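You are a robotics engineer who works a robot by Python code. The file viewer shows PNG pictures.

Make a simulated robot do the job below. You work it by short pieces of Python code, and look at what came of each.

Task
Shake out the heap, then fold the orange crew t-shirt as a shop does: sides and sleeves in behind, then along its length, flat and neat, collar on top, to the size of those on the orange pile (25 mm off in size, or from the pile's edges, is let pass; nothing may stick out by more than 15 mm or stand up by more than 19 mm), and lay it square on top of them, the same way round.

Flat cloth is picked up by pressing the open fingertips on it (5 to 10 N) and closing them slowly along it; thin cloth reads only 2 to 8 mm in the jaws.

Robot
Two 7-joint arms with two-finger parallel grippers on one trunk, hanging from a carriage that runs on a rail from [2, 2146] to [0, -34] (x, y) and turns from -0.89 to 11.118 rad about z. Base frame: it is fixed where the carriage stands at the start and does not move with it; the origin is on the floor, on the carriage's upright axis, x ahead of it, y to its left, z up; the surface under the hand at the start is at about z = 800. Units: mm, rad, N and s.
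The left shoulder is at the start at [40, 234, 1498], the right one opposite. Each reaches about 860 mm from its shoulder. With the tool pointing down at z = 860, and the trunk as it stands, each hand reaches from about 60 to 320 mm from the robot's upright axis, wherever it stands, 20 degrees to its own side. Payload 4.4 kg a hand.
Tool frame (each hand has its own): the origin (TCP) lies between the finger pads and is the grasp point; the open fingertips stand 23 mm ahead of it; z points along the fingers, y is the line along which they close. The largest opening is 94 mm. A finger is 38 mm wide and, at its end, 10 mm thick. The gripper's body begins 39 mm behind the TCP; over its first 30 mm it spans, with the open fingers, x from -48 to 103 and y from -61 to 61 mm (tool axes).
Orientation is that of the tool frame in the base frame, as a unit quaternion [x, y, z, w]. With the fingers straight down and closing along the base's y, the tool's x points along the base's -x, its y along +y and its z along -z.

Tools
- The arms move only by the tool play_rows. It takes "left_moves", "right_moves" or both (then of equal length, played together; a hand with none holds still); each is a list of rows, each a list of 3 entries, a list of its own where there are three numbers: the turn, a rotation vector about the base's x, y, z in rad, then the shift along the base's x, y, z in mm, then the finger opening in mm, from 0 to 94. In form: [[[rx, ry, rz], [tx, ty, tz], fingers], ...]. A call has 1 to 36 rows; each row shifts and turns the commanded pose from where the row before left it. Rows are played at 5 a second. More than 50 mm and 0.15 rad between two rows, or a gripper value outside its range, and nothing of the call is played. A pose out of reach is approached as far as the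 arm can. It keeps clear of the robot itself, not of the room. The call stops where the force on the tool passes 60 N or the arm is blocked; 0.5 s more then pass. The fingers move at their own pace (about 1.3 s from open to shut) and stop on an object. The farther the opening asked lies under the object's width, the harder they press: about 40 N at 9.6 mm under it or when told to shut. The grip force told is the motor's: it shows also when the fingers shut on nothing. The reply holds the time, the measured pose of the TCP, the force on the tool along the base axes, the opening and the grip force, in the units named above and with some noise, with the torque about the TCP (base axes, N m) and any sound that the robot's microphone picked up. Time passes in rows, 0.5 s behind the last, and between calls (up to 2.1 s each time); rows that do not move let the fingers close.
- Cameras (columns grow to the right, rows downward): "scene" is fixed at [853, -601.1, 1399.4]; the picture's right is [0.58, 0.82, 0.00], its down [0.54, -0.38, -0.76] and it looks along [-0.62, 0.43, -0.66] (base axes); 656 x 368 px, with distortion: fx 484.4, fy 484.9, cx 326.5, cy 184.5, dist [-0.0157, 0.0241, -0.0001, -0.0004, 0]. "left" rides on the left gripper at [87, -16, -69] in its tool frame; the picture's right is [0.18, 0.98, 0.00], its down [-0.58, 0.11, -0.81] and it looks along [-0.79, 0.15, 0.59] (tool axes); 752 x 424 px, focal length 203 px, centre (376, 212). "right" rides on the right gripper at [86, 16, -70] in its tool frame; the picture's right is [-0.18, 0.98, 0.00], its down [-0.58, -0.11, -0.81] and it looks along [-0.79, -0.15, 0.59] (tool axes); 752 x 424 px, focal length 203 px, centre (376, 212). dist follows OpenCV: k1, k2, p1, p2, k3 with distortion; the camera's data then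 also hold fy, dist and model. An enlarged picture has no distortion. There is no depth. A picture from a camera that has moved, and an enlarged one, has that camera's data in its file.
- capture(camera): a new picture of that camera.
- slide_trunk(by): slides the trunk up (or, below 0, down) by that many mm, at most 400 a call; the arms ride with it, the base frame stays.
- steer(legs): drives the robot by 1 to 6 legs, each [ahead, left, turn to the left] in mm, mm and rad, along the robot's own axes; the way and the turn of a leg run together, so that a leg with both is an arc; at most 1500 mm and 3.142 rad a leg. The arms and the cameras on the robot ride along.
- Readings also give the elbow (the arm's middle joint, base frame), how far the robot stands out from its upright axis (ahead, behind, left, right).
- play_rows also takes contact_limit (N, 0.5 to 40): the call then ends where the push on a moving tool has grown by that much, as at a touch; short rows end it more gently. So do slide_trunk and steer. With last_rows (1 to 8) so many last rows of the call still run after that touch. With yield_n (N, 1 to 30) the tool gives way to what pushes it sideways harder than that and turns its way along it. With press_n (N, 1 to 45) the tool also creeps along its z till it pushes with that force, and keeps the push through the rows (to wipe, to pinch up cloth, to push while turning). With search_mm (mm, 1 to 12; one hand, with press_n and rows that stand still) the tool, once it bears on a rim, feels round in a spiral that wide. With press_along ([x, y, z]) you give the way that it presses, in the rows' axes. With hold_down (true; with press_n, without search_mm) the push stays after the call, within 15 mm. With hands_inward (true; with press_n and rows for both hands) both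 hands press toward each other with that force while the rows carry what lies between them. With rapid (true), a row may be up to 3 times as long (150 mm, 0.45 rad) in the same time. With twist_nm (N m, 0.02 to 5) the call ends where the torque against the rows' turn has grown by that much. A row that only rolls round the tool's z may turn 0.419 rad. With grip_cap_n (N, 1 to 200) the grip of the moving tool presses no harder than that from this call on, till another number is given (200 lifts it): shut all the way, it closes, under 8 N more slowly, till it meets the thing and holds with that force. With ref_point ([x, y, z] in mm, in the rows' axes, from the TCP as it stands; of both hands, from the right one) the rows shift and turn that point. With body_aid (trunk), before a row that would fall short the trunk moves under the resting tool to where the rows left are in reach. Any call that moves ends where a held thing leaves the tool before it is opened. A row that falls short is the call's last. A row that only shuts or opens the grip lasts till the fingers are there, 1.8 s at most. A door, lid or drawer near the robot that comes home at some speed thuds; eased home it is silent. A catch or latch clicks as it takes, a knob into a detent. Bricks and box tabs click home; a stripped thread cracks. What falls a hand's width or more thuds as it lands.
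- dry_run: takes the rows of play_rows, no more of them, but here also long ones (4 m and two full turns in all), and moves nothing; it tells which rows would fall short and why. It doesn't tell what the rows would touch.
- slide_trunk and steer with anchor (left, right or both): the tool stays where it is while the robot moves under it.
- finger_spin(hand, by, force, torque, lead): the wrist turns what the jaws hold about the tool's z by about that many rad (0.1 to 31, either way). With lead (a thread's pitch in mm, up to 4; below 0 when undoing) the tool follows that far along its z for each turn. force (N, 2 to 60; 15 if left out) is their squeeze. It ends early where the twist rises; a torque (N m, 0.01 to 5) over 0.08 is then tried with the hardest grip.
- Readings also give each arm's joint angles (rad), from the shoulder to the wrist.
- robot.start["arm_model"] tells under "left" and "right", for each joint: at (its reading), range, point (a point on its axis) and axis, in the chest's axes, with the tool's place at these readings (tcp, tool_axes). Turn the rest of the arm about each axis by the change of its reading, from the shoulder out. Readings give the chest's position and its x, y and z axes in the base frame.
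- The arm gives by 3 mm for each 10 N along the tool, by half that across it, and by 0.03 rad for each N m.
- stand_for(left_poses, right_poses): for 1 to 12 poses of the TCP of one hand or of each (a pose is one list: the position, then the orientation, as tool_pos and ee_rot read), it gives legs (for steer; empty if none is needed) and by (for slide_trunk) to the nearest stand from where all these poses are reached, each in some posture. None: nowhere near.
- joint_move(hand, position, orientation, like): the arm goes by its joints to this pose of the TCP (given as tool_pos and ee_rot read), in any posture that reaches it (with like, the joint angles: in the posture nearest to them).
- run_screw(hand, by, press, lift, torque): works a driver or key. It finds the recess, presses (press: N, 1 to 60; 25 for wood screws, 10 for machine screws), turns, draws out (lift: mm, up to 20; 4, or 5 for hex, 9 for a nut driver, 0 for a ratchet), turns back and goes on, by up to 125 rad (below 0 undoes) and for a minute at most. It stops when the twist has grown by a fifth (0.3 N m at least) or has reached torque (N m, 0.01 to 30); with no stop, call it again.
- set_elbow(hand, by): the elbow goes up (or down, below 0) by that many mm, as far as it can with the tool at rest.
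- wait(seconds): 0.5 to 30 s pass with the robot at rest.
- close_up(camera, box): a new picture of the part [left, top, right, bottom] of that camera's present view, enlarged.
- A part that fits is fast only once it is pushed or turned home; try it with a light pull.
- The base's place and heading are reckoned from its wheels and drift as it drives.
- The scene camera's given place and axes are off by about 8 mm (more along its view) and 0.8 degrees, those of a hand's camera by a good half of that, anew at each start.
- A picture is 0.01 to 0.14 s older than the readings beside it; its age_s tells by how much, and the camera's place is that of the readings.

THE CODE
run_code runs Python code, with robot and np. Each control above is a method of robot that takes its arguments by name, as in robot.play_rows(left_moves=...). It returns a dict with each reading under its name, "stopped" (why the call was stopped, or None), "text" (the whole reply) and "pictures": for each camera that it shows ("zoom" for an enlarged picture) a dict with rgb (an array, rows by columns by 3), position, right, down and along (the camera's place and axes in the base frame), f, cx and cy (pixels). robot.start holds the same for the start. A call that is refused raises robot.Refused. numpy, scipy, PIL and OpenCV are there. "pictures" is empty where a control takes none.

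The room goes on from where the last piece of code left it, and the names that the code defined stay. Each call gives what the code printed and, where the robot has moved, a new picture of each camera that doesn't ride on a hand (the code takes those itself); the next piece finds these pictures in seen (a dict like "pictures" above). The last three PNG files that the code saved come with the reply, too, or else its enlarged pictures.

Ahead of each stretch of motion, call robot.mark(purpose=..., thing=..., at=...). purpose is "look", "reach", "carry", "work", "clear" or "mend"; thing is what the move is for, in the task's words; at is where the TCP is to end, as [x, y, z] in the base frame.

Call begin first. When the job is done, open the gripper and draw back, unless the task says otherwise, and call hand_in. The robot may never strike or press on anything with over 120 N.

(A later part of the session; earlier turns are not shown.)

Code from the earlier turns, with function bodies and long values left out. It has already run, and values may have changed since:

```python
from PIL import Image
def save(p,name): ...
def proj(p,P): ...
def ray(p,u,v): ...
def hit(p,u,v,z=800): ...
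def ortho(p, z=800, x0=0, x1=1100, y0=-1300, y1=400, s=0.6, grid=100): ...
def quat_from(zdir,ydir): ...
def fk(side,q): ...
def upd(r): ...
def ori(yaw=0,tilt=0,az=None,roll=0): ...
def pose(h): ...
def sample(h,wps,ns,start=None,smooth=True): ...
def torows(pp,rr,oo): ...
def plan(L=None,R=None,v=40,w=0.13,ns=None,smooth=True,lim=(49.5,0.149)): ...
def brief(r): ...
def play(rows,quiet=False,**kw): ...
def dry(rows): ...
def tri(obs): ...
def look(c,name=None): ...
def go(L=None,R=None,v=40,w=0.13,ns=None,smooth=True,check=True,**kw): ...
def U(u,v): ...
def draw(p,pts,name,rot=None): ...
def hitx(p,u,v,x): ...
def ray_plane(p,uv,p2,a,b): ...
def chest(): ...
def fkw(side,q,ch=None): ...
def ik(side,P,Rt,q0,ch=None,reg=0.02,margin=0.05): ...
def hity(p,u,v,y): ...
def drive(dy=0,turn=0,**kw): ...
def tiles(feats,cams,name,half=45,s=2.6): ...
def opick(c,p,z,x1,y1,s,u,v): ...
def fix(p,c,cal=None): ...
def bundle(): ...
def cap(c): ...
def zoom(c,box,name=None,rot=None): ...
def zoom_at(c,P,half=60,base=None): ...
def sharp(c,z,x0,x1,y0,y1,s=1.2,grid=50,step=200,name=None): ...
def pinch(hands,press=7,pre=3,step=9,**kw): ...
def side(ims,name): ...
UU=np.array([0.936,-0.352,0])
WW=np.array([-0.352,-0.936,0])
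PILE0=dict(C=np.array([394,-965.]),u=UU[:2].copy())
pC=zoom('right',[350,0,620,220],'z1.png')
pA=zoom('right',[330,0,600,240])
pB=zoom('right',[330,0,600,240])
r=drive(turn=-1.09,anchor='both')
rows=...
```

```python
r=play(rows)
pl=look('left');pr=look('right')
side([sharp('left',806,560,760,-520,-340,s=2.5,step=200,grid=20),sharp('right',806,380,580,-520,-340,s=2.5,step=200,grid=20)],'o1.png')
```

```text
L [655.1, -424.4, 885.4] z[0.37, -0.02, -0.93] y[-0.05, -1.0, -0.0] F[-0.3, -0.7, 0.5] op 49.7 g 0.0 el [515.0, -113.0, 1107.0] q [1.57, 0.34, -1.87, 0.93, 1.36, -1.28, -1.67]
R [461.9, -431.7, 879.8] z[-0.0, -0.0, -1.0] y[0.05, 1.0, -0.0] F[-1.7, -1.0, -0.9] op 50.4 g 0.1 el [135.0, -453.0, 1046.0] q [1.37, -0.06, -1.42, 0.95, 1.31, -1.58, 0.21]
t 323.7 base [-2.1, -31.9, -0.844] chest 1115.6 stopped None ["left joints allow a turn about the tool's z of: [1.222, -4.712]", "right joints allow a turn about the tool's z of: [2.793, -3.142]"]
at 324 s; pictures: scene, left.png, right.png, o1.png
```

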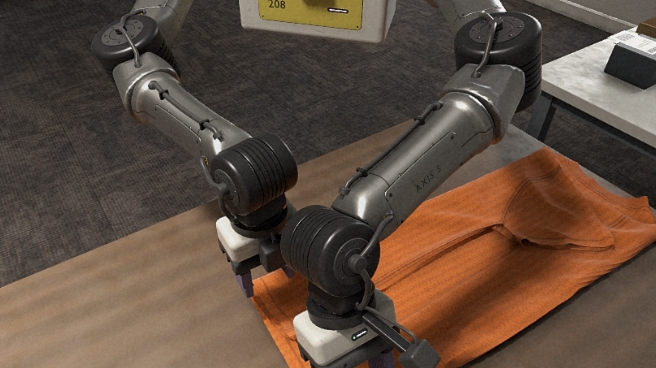

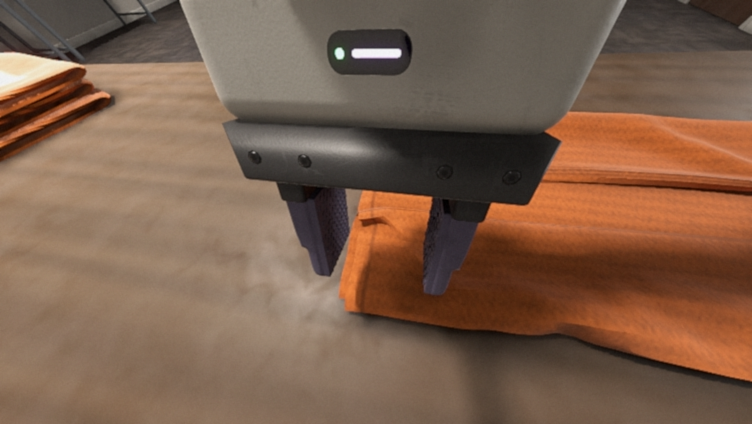

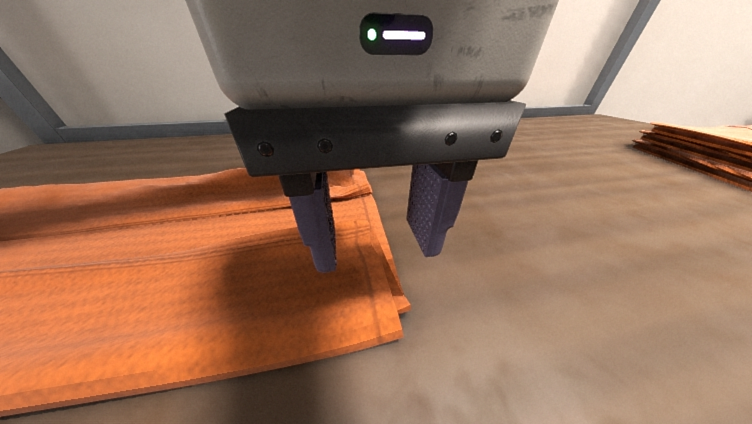

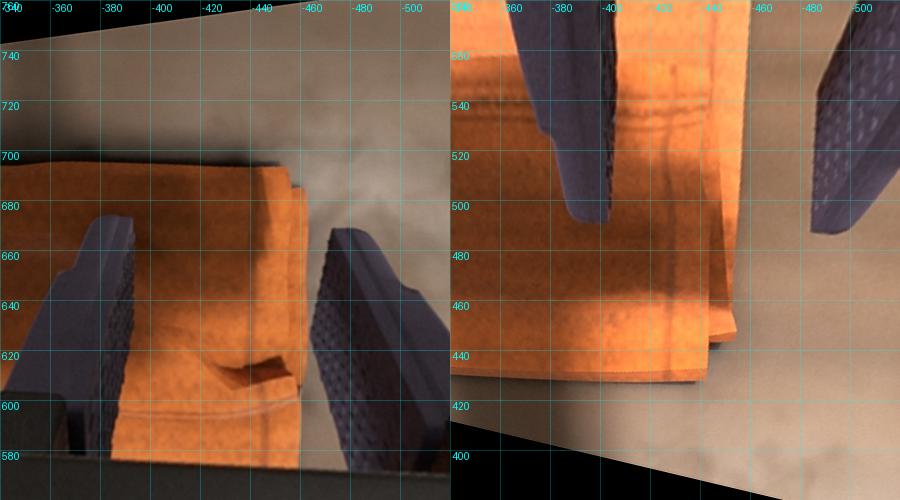

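```python
r=go([([660,-447,858],ori(-183,20,az=-3),52),([661,-449,835],None,52)],[([464,-439,852],None,52),([464,-440,830],None,52)],v=18)
r=pinch(['left','right'],pre=2,press_along=[0,0,-1])
def both(name='z1.png',box=[240,70,520,230]):
    side([Image.fromarray(zoom(c,box)['rgb']).rotate(180).resize((564,318)) for c in('left','right')],name)
both()
```

```text
dry 4 rows: every row is in reach
L [660.6, -449.8, 835.2] z[0.34, -0.02, -0.94] y[-0.06, -1.0, 0.0] F[-2.2, -0.4, 1.4] op 52.8 g 0.0 el [478.0, -155.0, 1064.0] q [1.45, 0.19, -1.83, 0.61, 1.38, -1.21, -1.83]
R [464.4, -440.0, 830.4] z[-0.0, -0.0, -1.0] y[0.05, 1.0, -0.0] F[-2.3, 0.1, 1.2] op 50.4 g 0.1 el [139.0, -440.0, 1022.0] q [1.3, -0.09, -1.44, 0.85, 1.27, -1.51, 0.14]
t 325.1 base [-2.0, -31.9, -0.844] chest 1115.7 stopped None ["left joints allow a turn about the tool's z of: [1.047, -4.887]", "right joints allow a turn about the tool's z of: [2.967, -3.142]"]
L [661.9, -450.4, 832.3] z[0.34, -0.02, -0.94] y[-0.05, -1.0, 0.0] F[-1.3, 1.4, 7.2] op 4.9 g 9.4 el [475.0, -157.0, 1061.0] q [1.44, 0.18, -1.82, 0.58, 1.38, -1.2, -1.84]
R [466.0, -439.8, 827.6] z[0.01, 0.0, -1.0] y[0.05, 1.0, 0.0] F[-2.7, 1.9, 7.1] op 4.9 g 8.2 el [139.0, -439.0, 1020.0] q [1.3, -0.1, -1.44, 0.85, 1.26, -1.5, 0.14]
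t 333.0 base [-2.0, -31.9, -0.844] chest 1115.7 stopped None ["left joints allow a turn about the tool's z of: [1.047, -4.887]", "right joints allow a turn about the tool's z of: [2.967, -3.142]"]
at 333 s; pictures: scene, z1.png
```

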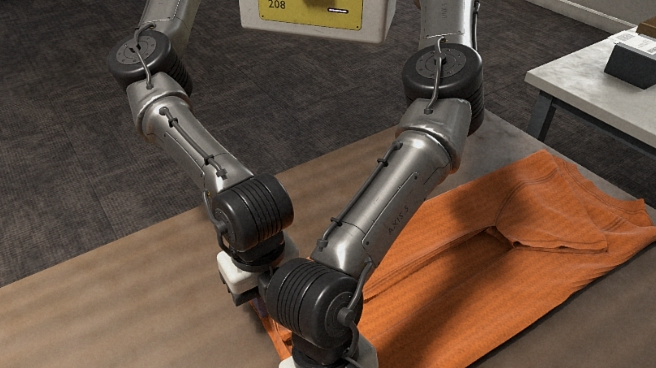

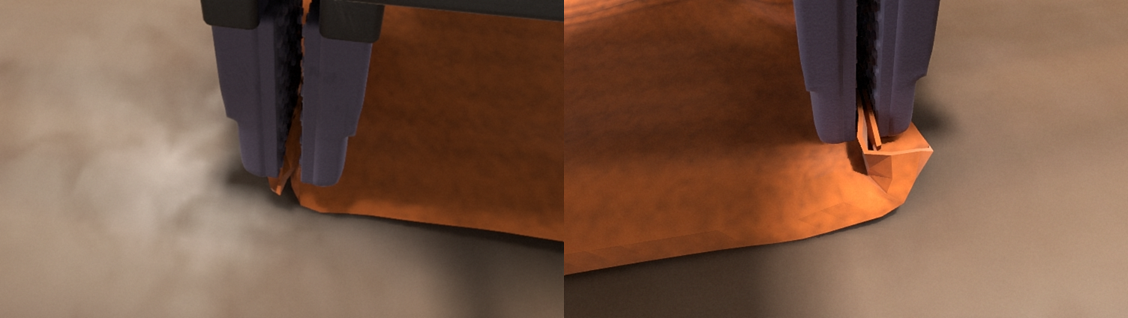

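```python
sharp('scene',806,400,800,-150,250,s=2,name='oscene.png')
```

```text
at 333 s; pictures: oscene.png
```

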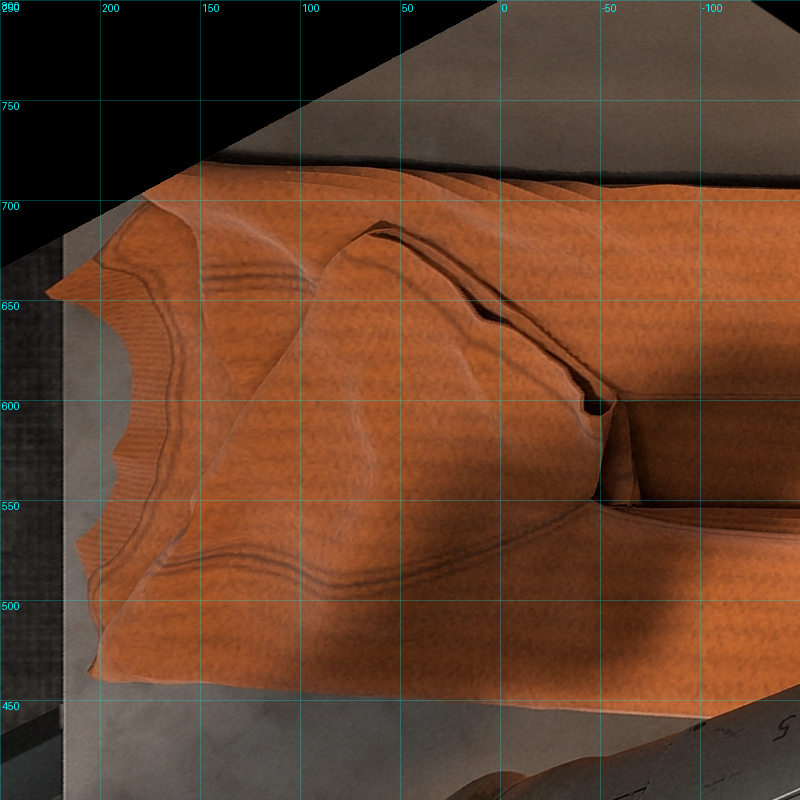

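```python
robot.mark(purpose='work',thing='orange crew t-shirt (fold along its length)',at=[497,160,846])
L=[([663,-445,865],None),([667,-412,950],ori(-183,20,az=-15)),([671,-362,1025],ori(-183,22,az=-30))]
R=[([467,-435,860],None),([471,-402,945],ori(-3,8,az=-60)),([475,-352,1022],ori(-3,18,az=-60))]
r=go(L,R,v=[15,28,30],grip_cap_n=200)
both()
```

```text
dry 11 rows: every row is in reach
L [669.7, -360.8, 1022.8] z[0.33, -0.19, -0.93] y[-0.08, -0.98, 0.17] F[0.2, -0.6, 0.1] op 4.2 g 6.1 el [559.0, -9.0, 1169.0] q [1.75, 0.64, -1.72, 1.29, 1.4, -1.35, -1.67]
R [473.3, -351.8, 1019.0] z[0.15, -0.27, -0.95] y[0.08, 0.96, -0.26] F[-0.6, -0.5, -0.7] op 4.2 g 5.8 el [154.0, -439.0, 1121.0] q [1.57, -0.13, -1.39, 1.24, 1.19, -1.73, 0.52]
t 335.7 base [-2.0, -31.9, -0.844] chest 1115.3 stopped None ["left joints allow a turn about the tool's z of: [1.222, -4.712]", "right joints allow a turn about the tool's z of: [2.618, -3.491]"]
at 336 s; pictures: scene, z1.png
```

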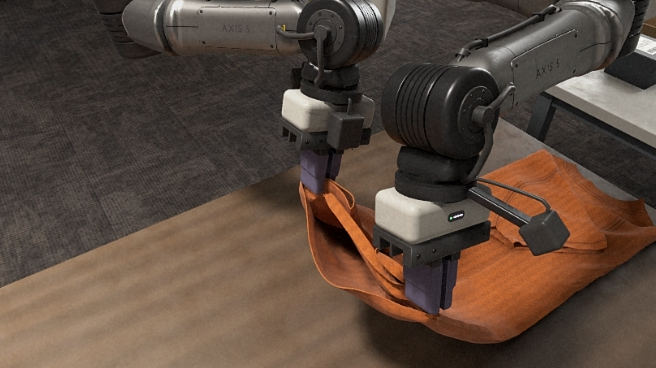

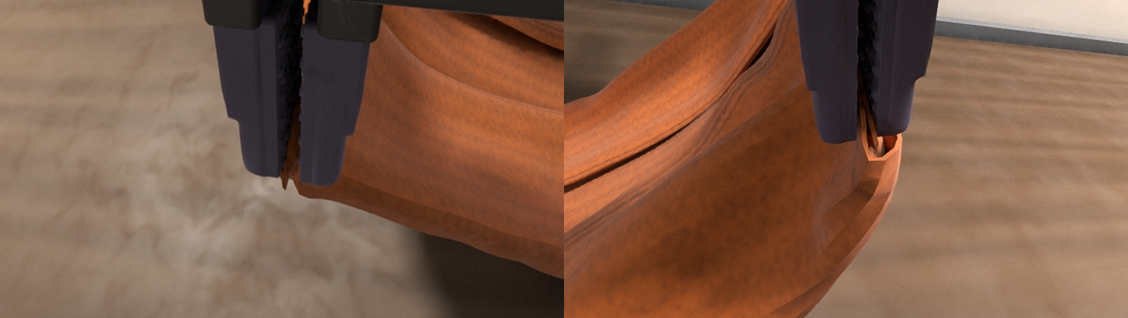

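```python
r=drive(415)
za=zoom('scene',[380,100,656,368],'z2.png')
pl=look('left');pr=look('right')
```

```text
L [670.3, 53.5, 1022.8] z[0.33, -0.19, -0.93] y[-0.08, -0.98, 0.17] F[-1.5, 0.6, 0.7] op 4.2 g 6.8 el [560.0, 405.0, 1169.0] q [1.75, 0.64, -1.72, 1.29, 1.4, -1.35, -1.67]
R [473.7, 62.0, 1018.3] z[0.15, -0.27, -0.95] y[0.08, 0.96, -0.26] F[-3.0, -0.4, -1.0] op 4.2 g 6.1 el [154.0, -25.0, 1120.0] q [1.57, -0.13, -1.39, 1.24, 1.19, -1.73, 0.52]
t 339.5 base [-4.9, 385.8, -0.848] chest 1115.4 stopped None []
at 340 s; pictures: scene, z2.png, left.png, right.png
```

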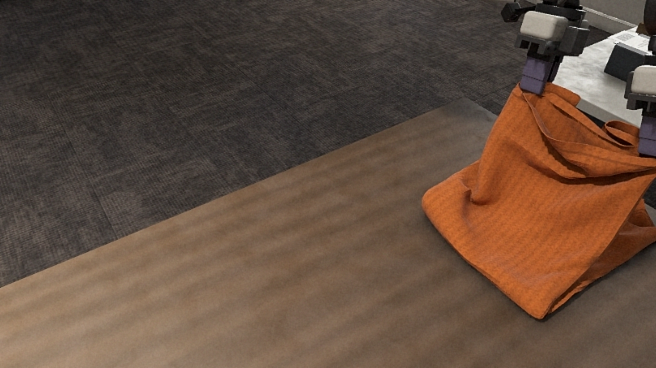

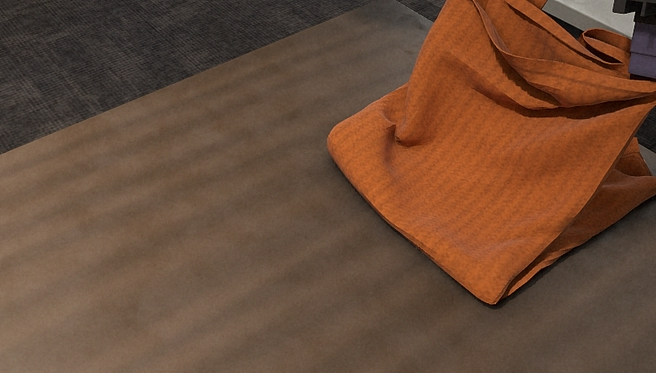

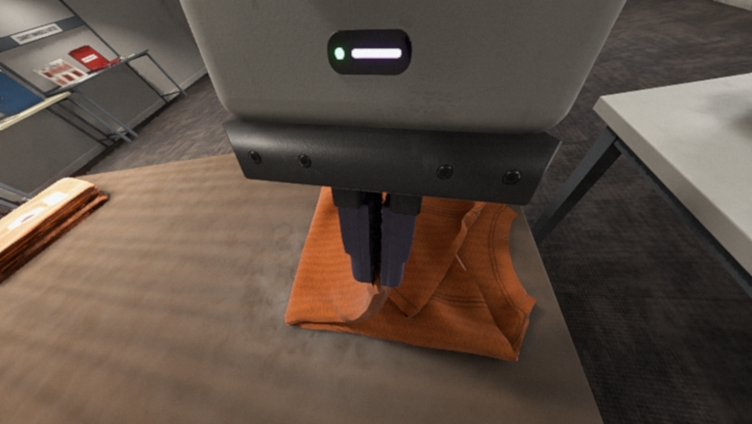

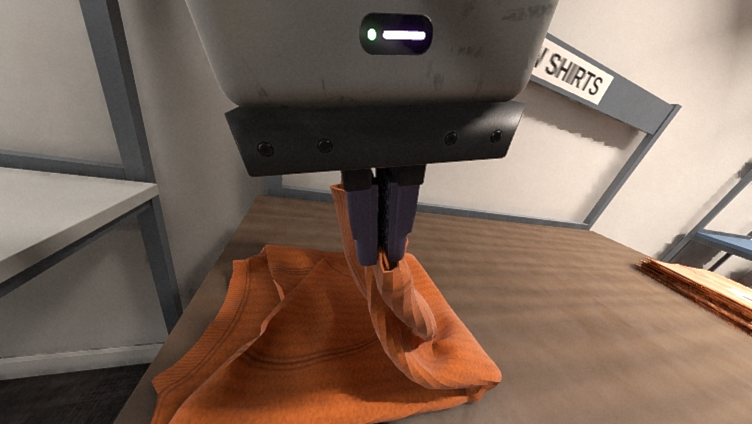

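```python
side([sharp('left',810,420,760,-200,260,s=1.25,step=170,grid=50),sharp('right',810,420,760,-200,260,s=1.25,step=170,grid=50)],'o1.png')
```

```text
at 340 s; pictures: o1.png
```

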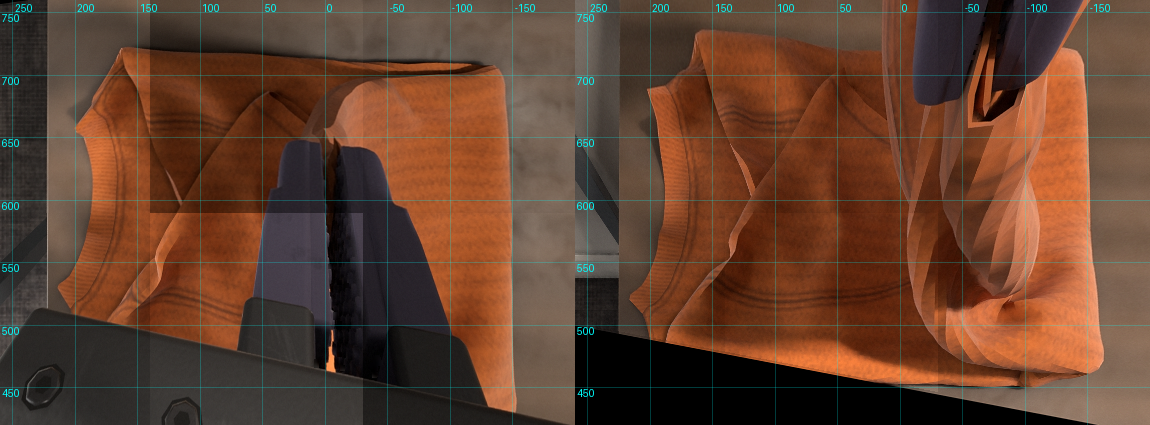

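```python
L=[([680,105,975],ori(-183,20,az=-40)),([688,142,905],ori(-183,20,az=-55)),([690,156,850],ori(-183,22,az=-70))]
R=[([480,115,972],ori(-3,20,az=-70)),([486,156,902],ori(-3,22,az=-80)),([489,172,847],ori(-3,24,az=-88))]
r=go(L,R,v=[24,20,14])
za=zoom('scene',[400,110,656,330],'z2.png')
pl=look('left');pr=look('right')
```

```text
dry 13 rows: right hand would fall short: row 12, 13 (row 12: joint 2 at its end (1 is at the shoulder); short by 3.0 mm and 0.0 rad; no clear posture reaches the last pose from here; it does with the tool turned by [0.262, -0.017, 0.017] rad about the base axes; with body_aid the robot looks for a place from which the rows are in reach)
Traceback (most recent call last):
  File "code104", line 4, in <module>
    r=go(L,R,v=[24,20,14])
  File "code15", line 6, in go
    if 'every row is in reach' not in d['text']: raise RuntimeError('not played')
                                                 ^^^^^^^^^^^^^^^^^^^^^^^^^^^^^^^^
RuntimeError: not played
at 340 s; pictures: scene
```

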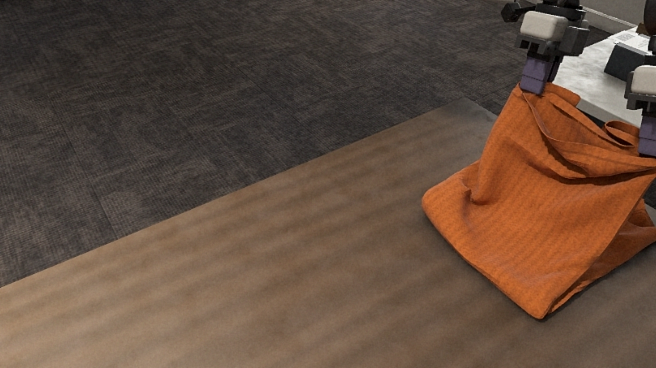

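```python
r=drive(110,anchor='both')
dl=pose('left')[0]-np.array([670.3,53.5,1022.8]); dl[2]=0; print(dl)
L=[(np.array(a)+dl,b) for a,b in L]; R=[(np.array(a)+dl,b) for a,b in R]
r=go(L,R,v=[24,20,14])
za=zoom('scene',[400,110,656,330],'z2.png')
pl=look('left');pr=look('right')
```

```text
L [670.5, 52.4, 1022.7] z[0.33, -0.19, -0.93] y[-0.08, -0.98, 0.17] F[-0.6, 0.4, 1.9] op 4.2 g 6.6 el [494.0, 385.0, 1155.0] q [1.69, 0.25, -1.67, 0.69, 1.43, -1.34, -1.89]
R [473.7, 60.8, 1018.1] z[0.15, -0.27, -0.95] y[0.08, 0.96, -0.26] F[-1.4, -1.2, -0.5] op 4.2 g 5.7 el [130.0, 55.0, 1121.0] q [1.57, -0.03, -1.38, 1.08, 1.17, -1.66, 0.27]
t 343.0 base [1.7, 493.4, -0.843] chest 1115.4 stopped None []
[ 0.2 -1.1  0. ]
dry 13 rows: every row is in reach
L [690.0, 155.1, 850.1] z[0.12, -0.35, -0.93] y[-0.08, -0.94, 0.35] F[-0.3, -1.3, 0.6] op 4.2 g 6.5 el [558.0, 514.0, 1059.0] q [1.38, 0.63, -1.58, 1.09, 1.45, -1.01, -1.87]
R [488.8, 171.4, 847.5] z[0.02, -0.41, -0.91] y[0.06, 0.91, -0.4] F[-4.4, 0.5, -0.9] op 4.2 g 6.5 el [177.0, 139.0, 1034.0] q [1.33, -0.27, -1.59, 0.96, 0.96, -1.62, 0.46]
t 346.5 base [1.7, 493.5, -0.843] chest 1119.2 stopped None ["left joints allow a turn about the tool's z of: [1.047, -4.887]", "right joints allow a turn about the tool's z of: [2.793, -3.491]"]
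at 347 s; pictures: scene, z2.png, left.png, right.png
```

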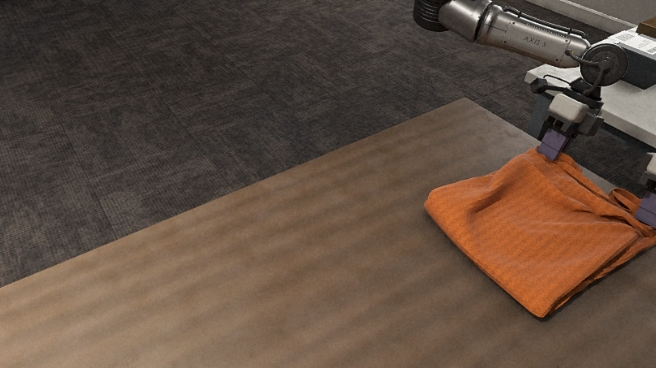

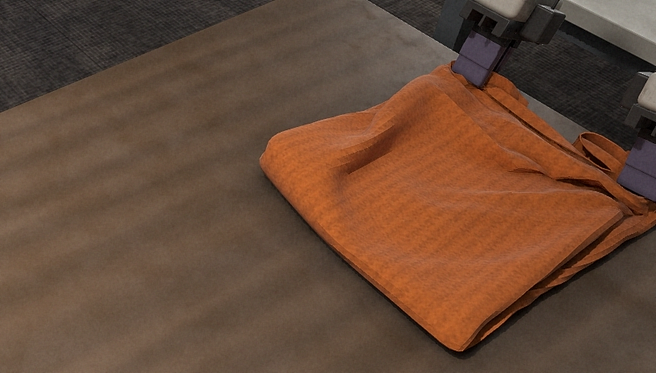

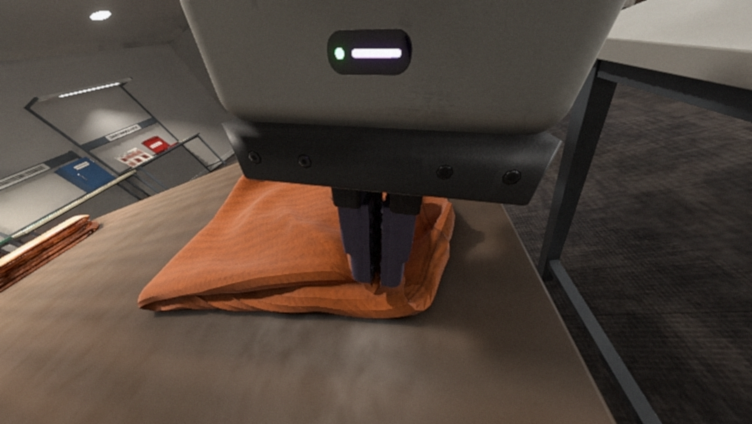

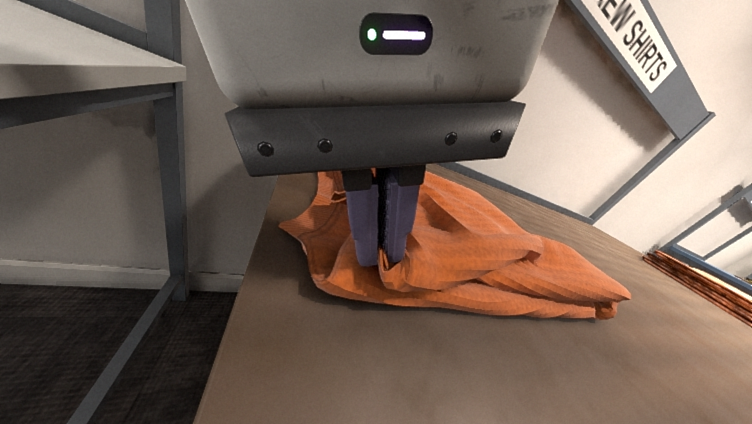

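```python
za=zoom('scene',[530,130,656,250],'z1.png'); zb=zoom('right',[110,80,490,260],'z2.png')
sharp('scene',820,400,780,-200,250,s=2,name='oscene.png')
```

```text
at 347 s; pictures: z1.png, z2.png, oscene.png
```

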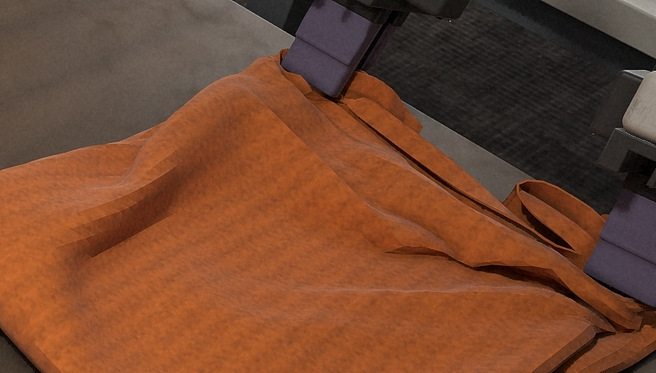

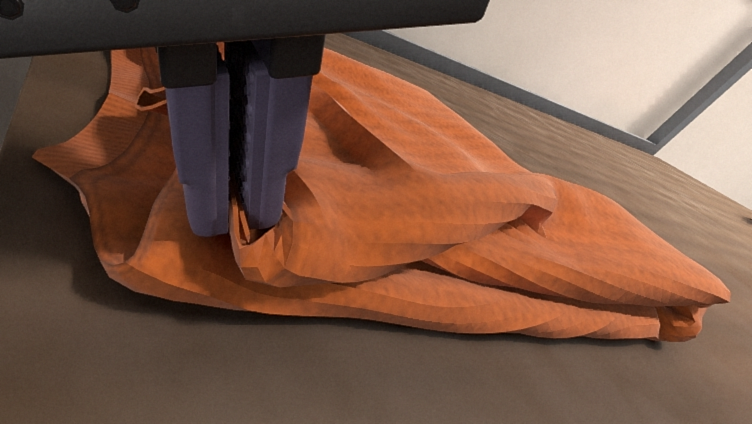

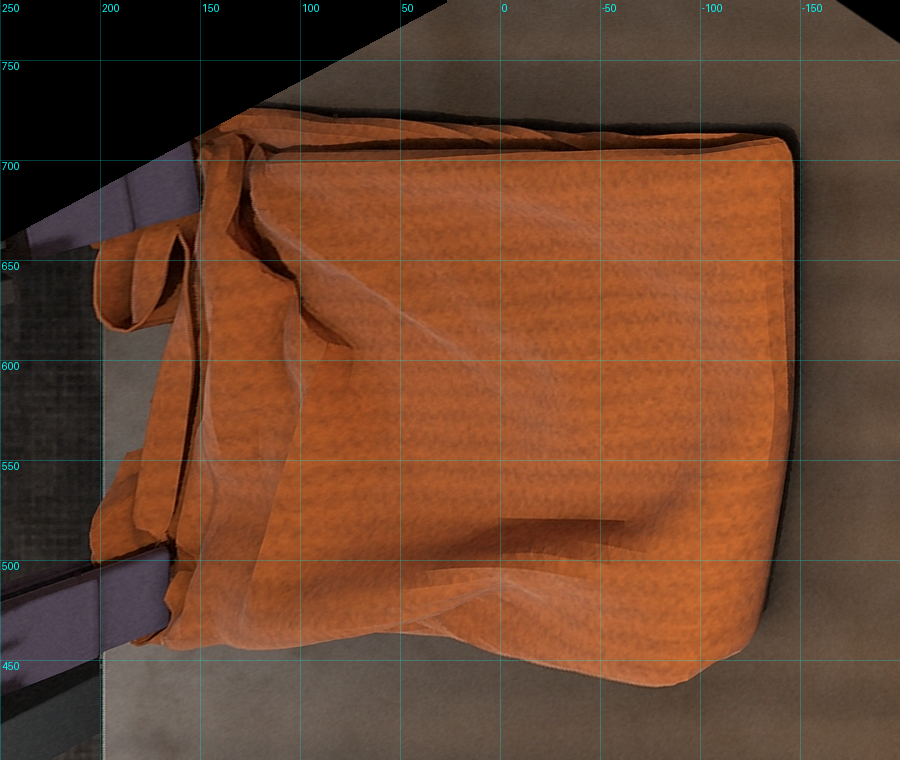

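```python
robot.mark(purpose='mend',thing='orange crew t-shirt (take the hem back)',at=[480,-30,850])
r=go([([688,120,930],None)],[([487,133,930],None)],v=25)
r=drive(-165)
pL,pR=pose('left')[0],pose('right')[0]
r=go([(pL+[0,5,-78],None,0),(None,None,24),(pL+[0,40,-60],None,24),(pL+[-20,45,60],ori(-170,10,az=-50),40)],[(pR+[0,5,-78],None,0),(None,None,24),(pR+[0,40,-60],None,24),(pR+[-50,0,60],ori(5,20,az=-75),40)],ns=[3,2,2,4],smooth=False)
za=zoom('scene',[360,110,656,330],'z2.png')
```

```text
dry 4 rows: every row is in reach
L [687.5, 119.5, 930.3] z[0.12, -0.35, -0.93] y[-0.08, -0.94, 0.35] F[0.0, 0.6, 2.2] op 4.2 g 6.3 el [552.0, 482.0, 1097.0] q [1.52, 0.56, -1.57, 1.02, 1.52, -1.14, -1.88]
R [486.7, 132.4, 929.5] z[0.02, -0.41, -0.91] y[0.05, 0.91, -0.4] F[-1.8, 0.2, -1.1] op 4.2 g 5.7 el [169.0, 109.0, 1081.0] q [1.47, -0.2, -1.53, 1.01, 1.06, -1.7, 0.4]
t 348.2 base [1.7, 493.5, -0.843] chest 1115.3 stopped None ["left joints allow a turn about the tool's z of: [1.047, -4.887]", "right joints allow a turn about the tool's z of: [2.967, -3.316]"]
L [687.6, -44.1, 929.6] z[0.13, -0.35, -0.93] y[-0.08, -0.94, 0.35] F[-0.5, -0.3, 1.3] op 4.2 g 6.8 el [552.0, 318.0, 1097.0] q [1.52, 0.56, -1.57, 1.02, 1.52, -1.14, -1.88]
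R [487.1, -31.2, 929.1] z[0.02, -0.41, -0.91] y[0.06, 0.91, -0.4] F[-2.4, 0.8, 1.3] op 4.2 g 6.0 el [170.0, -55.0, 1081.0] q [1.47, -0.2, -1.53, 1.01, 1.06, -1.7, 0.4]
t 350.4 base [-0.3, 327.6, -0.848] chest 1115.3 stopped None []
dry 11 rows: every row is in reach
L [667.7, 1.0, 989.4] z[0.11, -0.13, -0.99] y[0.17, -0.97, 0.15] F[1.3, -1.4, 1.3] op 40.2 g 0.0 el [558.0, 336.0, 1140.0] q [1.65, 0.61, -1.62, 1.14, 1.55, -1.44, -1.58]
R [437.3, -31.3, 989.4] z[0.09, -0.33, -0.94] y[-0.07, 0.94, -0.34] F[-1.6, 1.1, -0.3] op 40.2 g 0.0 el [127.0, -113.0, 1103.0] q [1.53, -0.02, -1.43, 1.36, 1.15, -1.78, 0.38]
t 353.7 base [-0.4, 327.5, -0.848] chest 1115.1 stopped None ["left joints allow a turn about the tool's z of: [1.396, -4.538]", "right joints allow a turn about the tool's z of: [2.793, -3.316]"]
at 354 s; pictures: scene, z2.png
```

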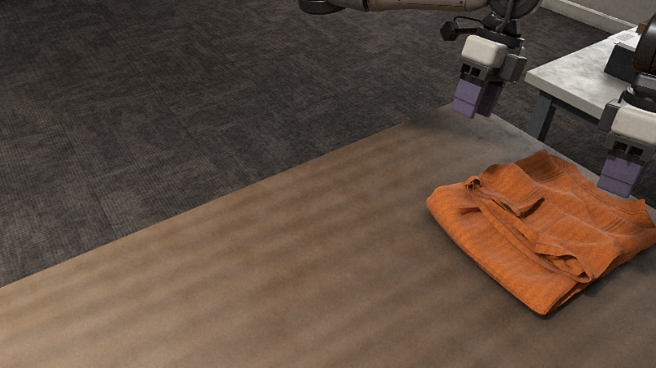

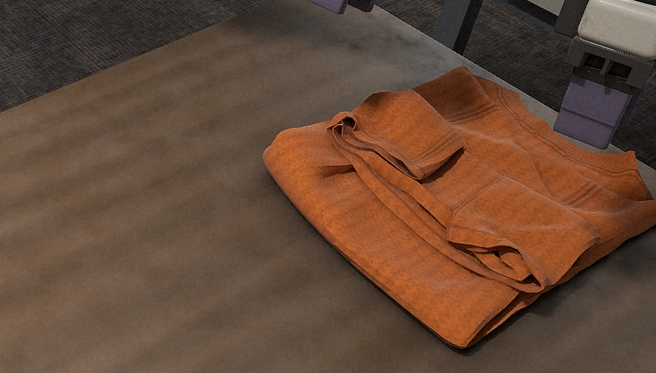

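```python
robot.mark(purpose='reach',thing='orange pile (its top shirt)',at=[420,-950,856])
r=go([([470,160,1090],ori(-160,5,az=-50),40)],[([400,-205,1020],ori(5,35,az=-80),0)],v=40)
r=drive(-380)
r=drive(turn=1.0,anchor='right')
r=upd(robot.slide_trunk(by=-105)); brief(r)
r=go(R=[([425,-760,935],ori(10,55,az=-78),0),([425,-930,905],ori(15,68,az=-75),0)],v=40)
pr=look('right'); pP1=zoom('right',[330,0,620,240],'z1.png')
```

```text
dry 7 rows: every row is in reach
L [470.6, 159.7, 1090.8] z[0.06, -0.07, -1.0] y[0.34, -0.94, 0.09] F[2.7, -1.2, 2.1] op 40.2 g 0.0 el [570.0, 473.0, 1190.0] q [1.88, 0.96, -1.53, 2.09, 1.79, -1.69, -0.8]
R [400.0, -205.9, 1020.4] z[0.1, -0.56, -0.82] y[-0.06, 0.82, -0.57] F[-1.4, -0.4, -1.4] op 0.0 g 31.3 el [62.0, -169.0, 1129.0] q [1.6, 0.22, -1.51, 1.32, 0.97, -1.68, 0.12]
t 355.8 base [-0.4, 327.4, -0.848] chest 1115.6 stopped None ["left joints allow a turn about the tool's z of: [2.094, -3.84]", "right joints allow a turn about the tool's z of: [3.84, -3.142]"]
L [469.5, -199.7, 1090.3] z[0.06, -0.07, -1.0] y[0.33, -0.94, 0.09] F[-1.1, -0.4, 1.2] op 40.2 g 0.2 el [570.0, 113.0, 1190.0] q [1.88, 0.96, -1.53, 2.09, 1.79, -1.69, -0.8]
R [398.6, -564.1, 1019.6] z[0.1, -0.56, -0.82] y[-0.06, 0.82, -0.57] F[-1.8, -1.8, 0.6] op 0.0 g 31.1 el [61.0, -528.0, 1129.0] q [1.6, 0.21, -1.51, 1.32, 0.97, -1.68, 0.12]
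t 358.5 base [-1.0, -31.6, -0.848] chest 1115.6 stopped None ['cut short: leg 1']
L [393.6, 276.4, 1090.4] z[0.09, 0.01, -1.0] y[0.97, -0.22, 0.09] F[0.5, -0.1, -0.1] op 40.2 g 0.1 el [182.0, 528.0, 1189.0] q [1.88, 0.96, -1.53, 2.09, 1.79, -1.69, -0.8]
R [403.2, -561.4, 1020.3] z[0.11, -0.56, -0.82] y[-0.06, 0.82, -0.57] F[-3.8, -1.4, 0.9] op 0.0 g 31.4 el [103.0, -631.0, 1120.0] q [1.54, 1.75, -1.42, 2.19, 1.06, -1.89, 0.39]
t 367.0 base [0.4, -35.3, 0.169] chest 1114.7 stopped None []
L [393.9, 276.0, 985.8] z[0.09, 0.01, -1.0] y[0.97, -0.22, 0.08] F[2.1, -0.7, 2.8] op 40.2 g 0.1 el [182.0, 528.0, 1085.0] q [1.87, 0.96, -1.52, 2.09, 1.79, -1.7, -0.8]
R [403.6, -561.4, 915.6] z[0.11, -0.56, -0.82] y[-0.06, 0.82, -0.57] F[-2.8, -3.3, 0.4] op 0.0 g 31.9 el [103.0, -631.0, 1016.0] q [1.55, 1.75, -1.44, 2.19, 1.06, -1.89, 0.39]
t 368.8 base [0.4, -35.3, 0.169] chest 1011.3 stopped None []
dry 11 rows: every row is in reach
L [393.6, 276.3, 985.5] z[0.09, 0.01, -1.0] y[0.97, -0.22, 0.09] F[1.0, -0.7, 2.2] op 40.2 g 0.0 el [182.0, 528.0, 1084.0] q [1.87, 0.96, -1.52, 2.09, 1.79, -1.7, -0.8]
R [424.5, -930.1, 905.3] z[0.24, -0.9, -0.37] y[-0.09, 0.36, -0.93] F[-4.1, -2.8, 3.1] op 0.0 g 31.1 el [103.0, -631.1, 1017.0] q [1.38, 1.75, -1.58, 1.2, 0.46, -0.9, -0.09]
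t 371.6 base [0.4, -35.2, 0.169] chest 1010.1 stopped None ["right joints allow a turn about the tool's z of: [3.316, -3.142]"]
at 372 s; pictures: scene, right.png, z1.png
```

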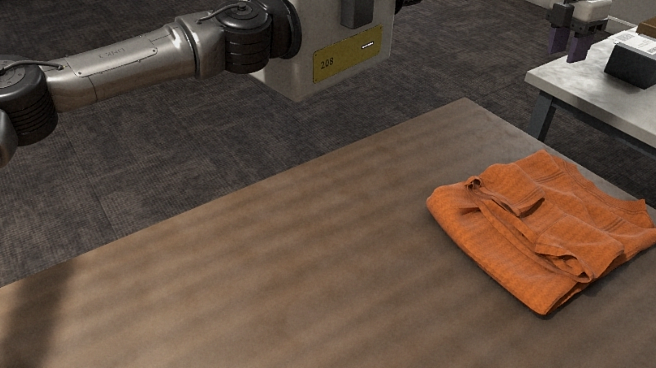

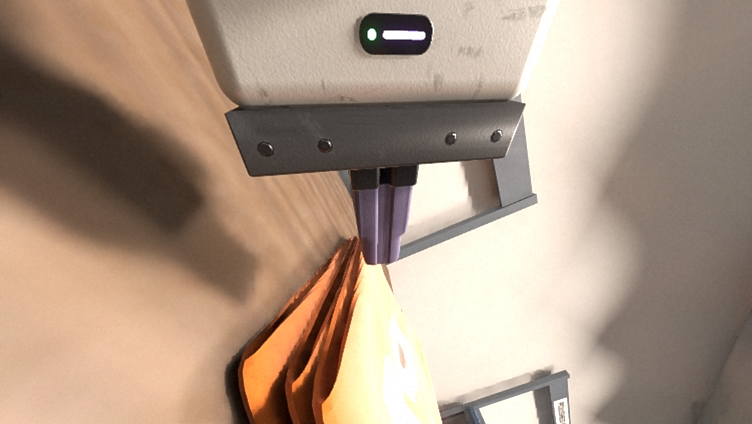

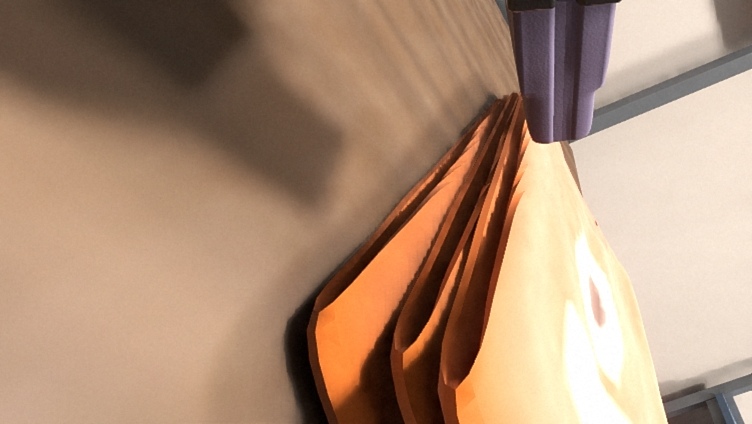

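```python
def PF(P): d=np.array(P[:2])-PILE0['C']; return np.array([d@UU[:2],d@WW[:2]])
for nm,uv,z in [('bottom',(313,320),807),('middle',(396,350),826),('top',(445,388),845),('top upper edge',(490,300),854),('top upper edge far',(520,160),852),('mid edge',(440,265),822),('bottom edge',(390,213),803)]:
    X=hit(pP1,*U(*uv),z); print(nm,X,PF(X))
# earlier side view (after the slip), same state of the pile
for nm,a,b in [('bottom',(313,320),((978-564)/.75,122/.75)),('middle',(396,350),((1047-564)/.75,142/.75)),('top',(445,388),((1103-564)/.75,150/.75))]:
    X=tri([(pP1,*U(*a)),(pB,*U(*b))]); print(nm,X,PF(X[0]))
```

```text
bottom [ 398.02 -966.53  807.  ] [4.3  0.01]
middle [ 392.78 -985.16  826.  ] [ 5.95 19.3 ]
top [ 379.1  -986.77  845.  ] [-6.28 25.62]
top upper edge [ 402.5  -992.38  854.  ] [17.6  22.64]
top upper edge far [  505.49 -1022.21   852.  ] [124.49  14.3 ]
mid edge [  433.69 -1002.97   822.  ] [50.52 21.57]
bottom edge [ 453.77 -982.64  803.  ] [62.16 -4.53]
bottom (array([ 398.25, -962.59,  809.71]), [2.814231215627374, 2.8142312156272205]) [ 3.13 -3.75]
middle (array([ 388.75, -979.89,  830.8 ]), [0.31633088138671744, 0.31633088138664883]) [ 0.33 15.78]
top (array([ 375.8 , -981.1 ,  848.95]), [0.1747378525217548, 0.17473785252189833]) [-11.37  21.48]
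at 372 s; pictures: none, as the robot has not moved
```

```python
robot.mark(purpose='work',thing='orange pile (swing out its top shirt\'s corner)',at=[391,-993,860])
r=go(R=[([429,-952,872],ori(15,70,az=-75)),([427.4,-959.8,860],None),([391.3,-993.3,860],None),([392,-975,862],None)],v=[20,10,7,12],smooth=False)
pr=look('right'); pP2=zoom('right',[330,0,620,240],'z1.png')
```

```text
dry 15 rows: every row is in reach
L [393.6, 276.3, 985.4] z[0.09, 0.01, -1.0] y[0.97, -0.22, 0.09] F[1.2, -0.5, 2.2] op 40.2 g 0.2 el [182.0, 528.0, 1084.0] q [1.87, 0.96, -1.52, 2.09, 1.79, -1.7, -0.8]
R [392.3, -974.5, 861.6] z[0.24, -0.91, -0.35] y[-0.09, 0.33, -0.94] F[-4.7, -3.4, 0.8] op 0.0 g 31.2 el [111.0, -630.0, 1014.0] q [1.28, 1.73, -1.7, 1.02, 0.43, -0.68, 0.09]
t 375.0 base [0.4, -35.3, 0.169] chest 1010.1 stopped None ["right joints allow a turn about the tool's z of: [3.142, -3.316]"]
at 375 s; pictures: scene, right.png, z1.png
```

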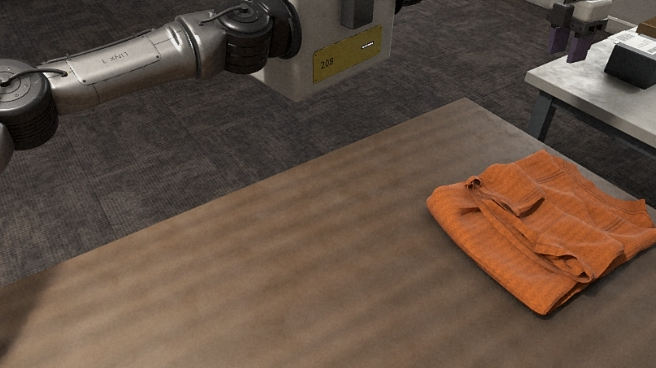

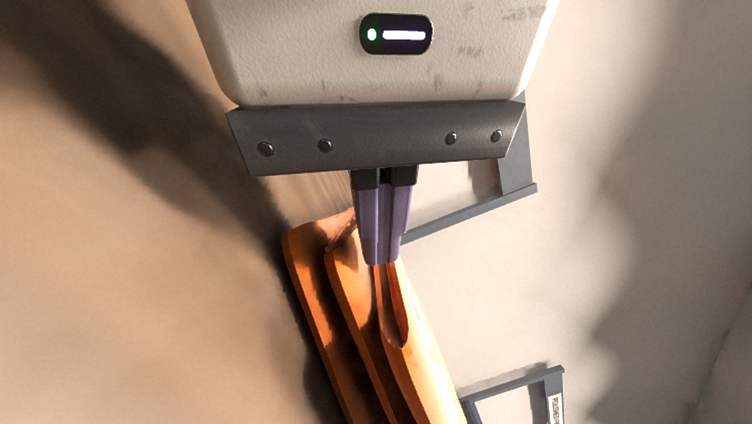

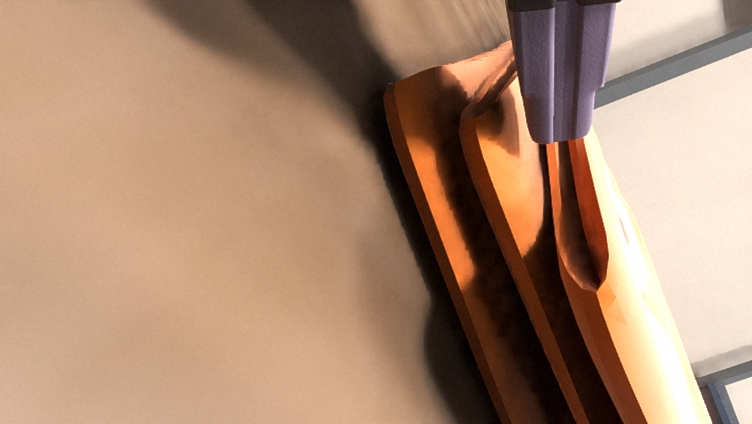

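```python
robot.mark(purpose='reach',thing='orange pile (grip its top shirt\'s corner)',at=[345,-1012,850])
r=go(R=[([362,-958,866],ori(30,73,az=-60),30),([306,-972,860],ori(48,76,az=-42),44)],v=22)
pr=look('right'); pP3=zoom('right',[330,0,620,240],'z1.png')
```

```text
dry 6 rows: every row is in reach
L [393.3, 276.5, 985.3] z[0.09, 0.01, -1.0] y[0.97, -0.22, 0.09] F[1.4, -1.1, 1.3] op 40.2 g 0.0 el [182.0, 528.0, 1084.0] q [1.88, 0.96, -1.52, 2.09, 1.79, -1.7, -0.8]
R [305.4, -972.5, 859.6] z[0.72, -0.65, -0.24] y[-0.18, 0.16, -0.97] F[-2.8, -3.4, 1.6] op 43.8 g 0.2 el [-11.0, -619.0, 971.0] q [1.75, 2.06, -1.94, 1.09, -0.21, 0.07, 0.22]
t 376.7 base [0.4, -35.3, 0.169] chest 1009.4 stopped None ["right joints allow a turn about the tool's z of: [4.014, -4.189]"]
at 377 s; pictures: scene, right.png, z1.png
```

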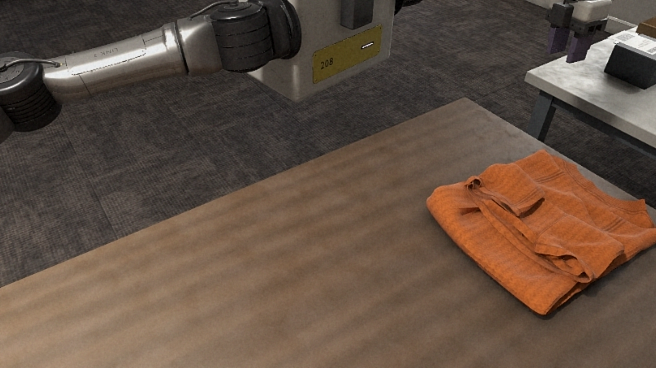

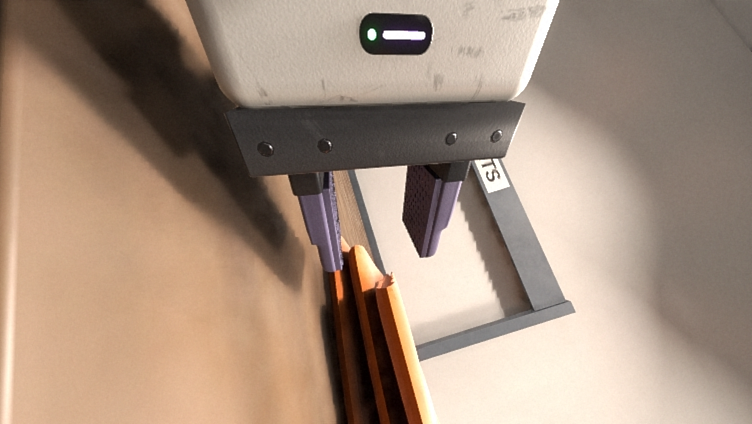

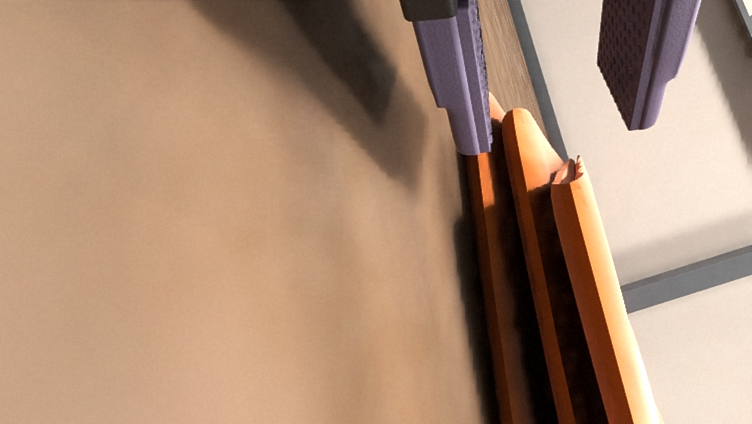

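```python
p,R_=pose('right')
for nm,a,b in [('top corner',(597,291),(571,183)),('middle corner',(468,118),(507,116))]:
    X=tri([(pP2,*U(*a)),(pP3,*U(*b))]); print(nm,X,PF(X[0]),R_.inv().apply(X[0]-p))
print('top bottom edge',[ (hit(pP3,*U(*uv),849),PF(hit(pP3,*U(*uv),849))) for uv in [(600,300),(628,420)]])
print('mid bottom edge',[ (hit(pP3,*U(*uv),829),PF(hit(pP3,*U(*uv),829))) for uv in [(535,270),(563,420)]])
```

```text
top corner (array([  347.84, -1016.91,   852.69]), [0.08506541149842015, 0.08506541149831347]) [-24.94  64.83] [ 4.86 -7.93 61.11]
middle corner (array([ 391.82, -981.96,  828.46]), [0.8980717686461759, 0.8980717686459879]) [ 3.93 16.64] [-50.45  13.46  76.17]
top bottom edge [(array([  367.27, -1070.01,   849.  ]), array([ 11.94, 107.7 ])), (array([  329.33, -1087.83,   849.  ]), array([-17.3 , 137.74]))]
mid bottom edge [(array([  348.48, -1044.16,   829.  ]), array([-14.74,  90.11])), (array([  328.63, -1081.95,   829.  ]), array([-20.02, 132.47]))]
at 377 s; pictures: none, as the robot has not moved
```

```python
r=go(R=[([330,-998,853],None,44),([346.5,-1013.5,852],None,44)],v=[14,8])
pP4=zoom('right',[280,60,560,260],'z1.png')
r=go(R=[(None,None,0)],ns=[2])
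robot.mark(purpose='carry',thing='orange pile (its top shirt, as a tray, into reach)',at=[165,-200,815])
r=go(R=[([340,-1006,868],ori(48,84,az=-42)),([330,-996,885],ori(48,91,az=-42))],v=8,w=0.05,grip_cap_n=200)
pr=look('right')
```

```text
dry 6 rows: every row is in reach
L [394.0, 276.4, 985.5] z[0.09, 0.01, -1.0] y[0.97, -0.22, 0.08] F[1.4, -0.8, 4.1] op 40.2 g 0.1 el [182.0, 528.0, 1084.0] q [1.88, 0.96, -1.52, 2.09, 1.79, -1.7, -0.8]
R [347.4, -1013.2, 852.0] z[0.72, -0.65, -0.24] y[-0.18, 0.16, -0.97] F[-4.8, 1.0, 0.8] op 44.1 g 0.8 el [75.0, -627.0, 954.0] q [2.07, 1.86, -2.2, 0.68, -0.17, 0.24, 0.15]
t 378.3 base [0.4, -35.3, 0.167] chest 1009.4 stopped None ["right joints allow a turn about the tool's z of: [3.491, -3.665]"]
dry 2 rows: every row is in reach
L [393.5, 276.3, 985.4] z[0.09, 0.01, -1.0] y[0.97, -0.22, 0.09] F[1.7, -0.3, 4.1] op 40.2 g 0.1 el [182.0, 528.0, 1084.0] q [1.88, 0.96, -1.52, 2.09, 1.79, -1.7, -0.8]
R [347.0, -1013.4, 852.7] z[0.73, -0.65, -0.22] y[-0.16, 0.15, -0.97] F[-4.8, 0.3, 2.9] op 10.8 g 39.5 el [74.0, -627.0, 950.0] q [2.1, 1.87, -2.2, 0.69, -0.18, 0.24, 0.13]
t 379.8 base [0.4, -35.3, 0.167] chest 1009.4 stopped None ["right joints allow a turn about the tool's z of: [3.491, -3.665]"]
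dry 6 rows: every row is in reach
L [393.6, 276.6, 985.5] z[0.09, 0.01, -1.0] y[0.97, -0.22, 0.08] F[1.7, -0.1, 4.2] op 40.2 g 0.0 el [182.0, 528.0, 1084.0] q [1.88, 0.96, -1.52, 2.09, 1.79, -1.7, -0.8]
R [330.3, -996.1, 883.7] z[0.74, -0.67, -0.01] y[-0.01, 0.01, -1.0] F[-0.5, -1.8, 1.9] op 14.0 g 39.7 el [33.0, -614.0, 905.0] q [2.28, 2.05, -2.01, 0.9, -0.26, 0.17, -0.1]
t 381.4 base [0.4, -35.3, 0.169] chest 1009.4 stopped None ["right joints allow a turn about the tool's z of: [4.189, -3.491]"]
at 381 s; pictures: scene, z1.png, right.png
```

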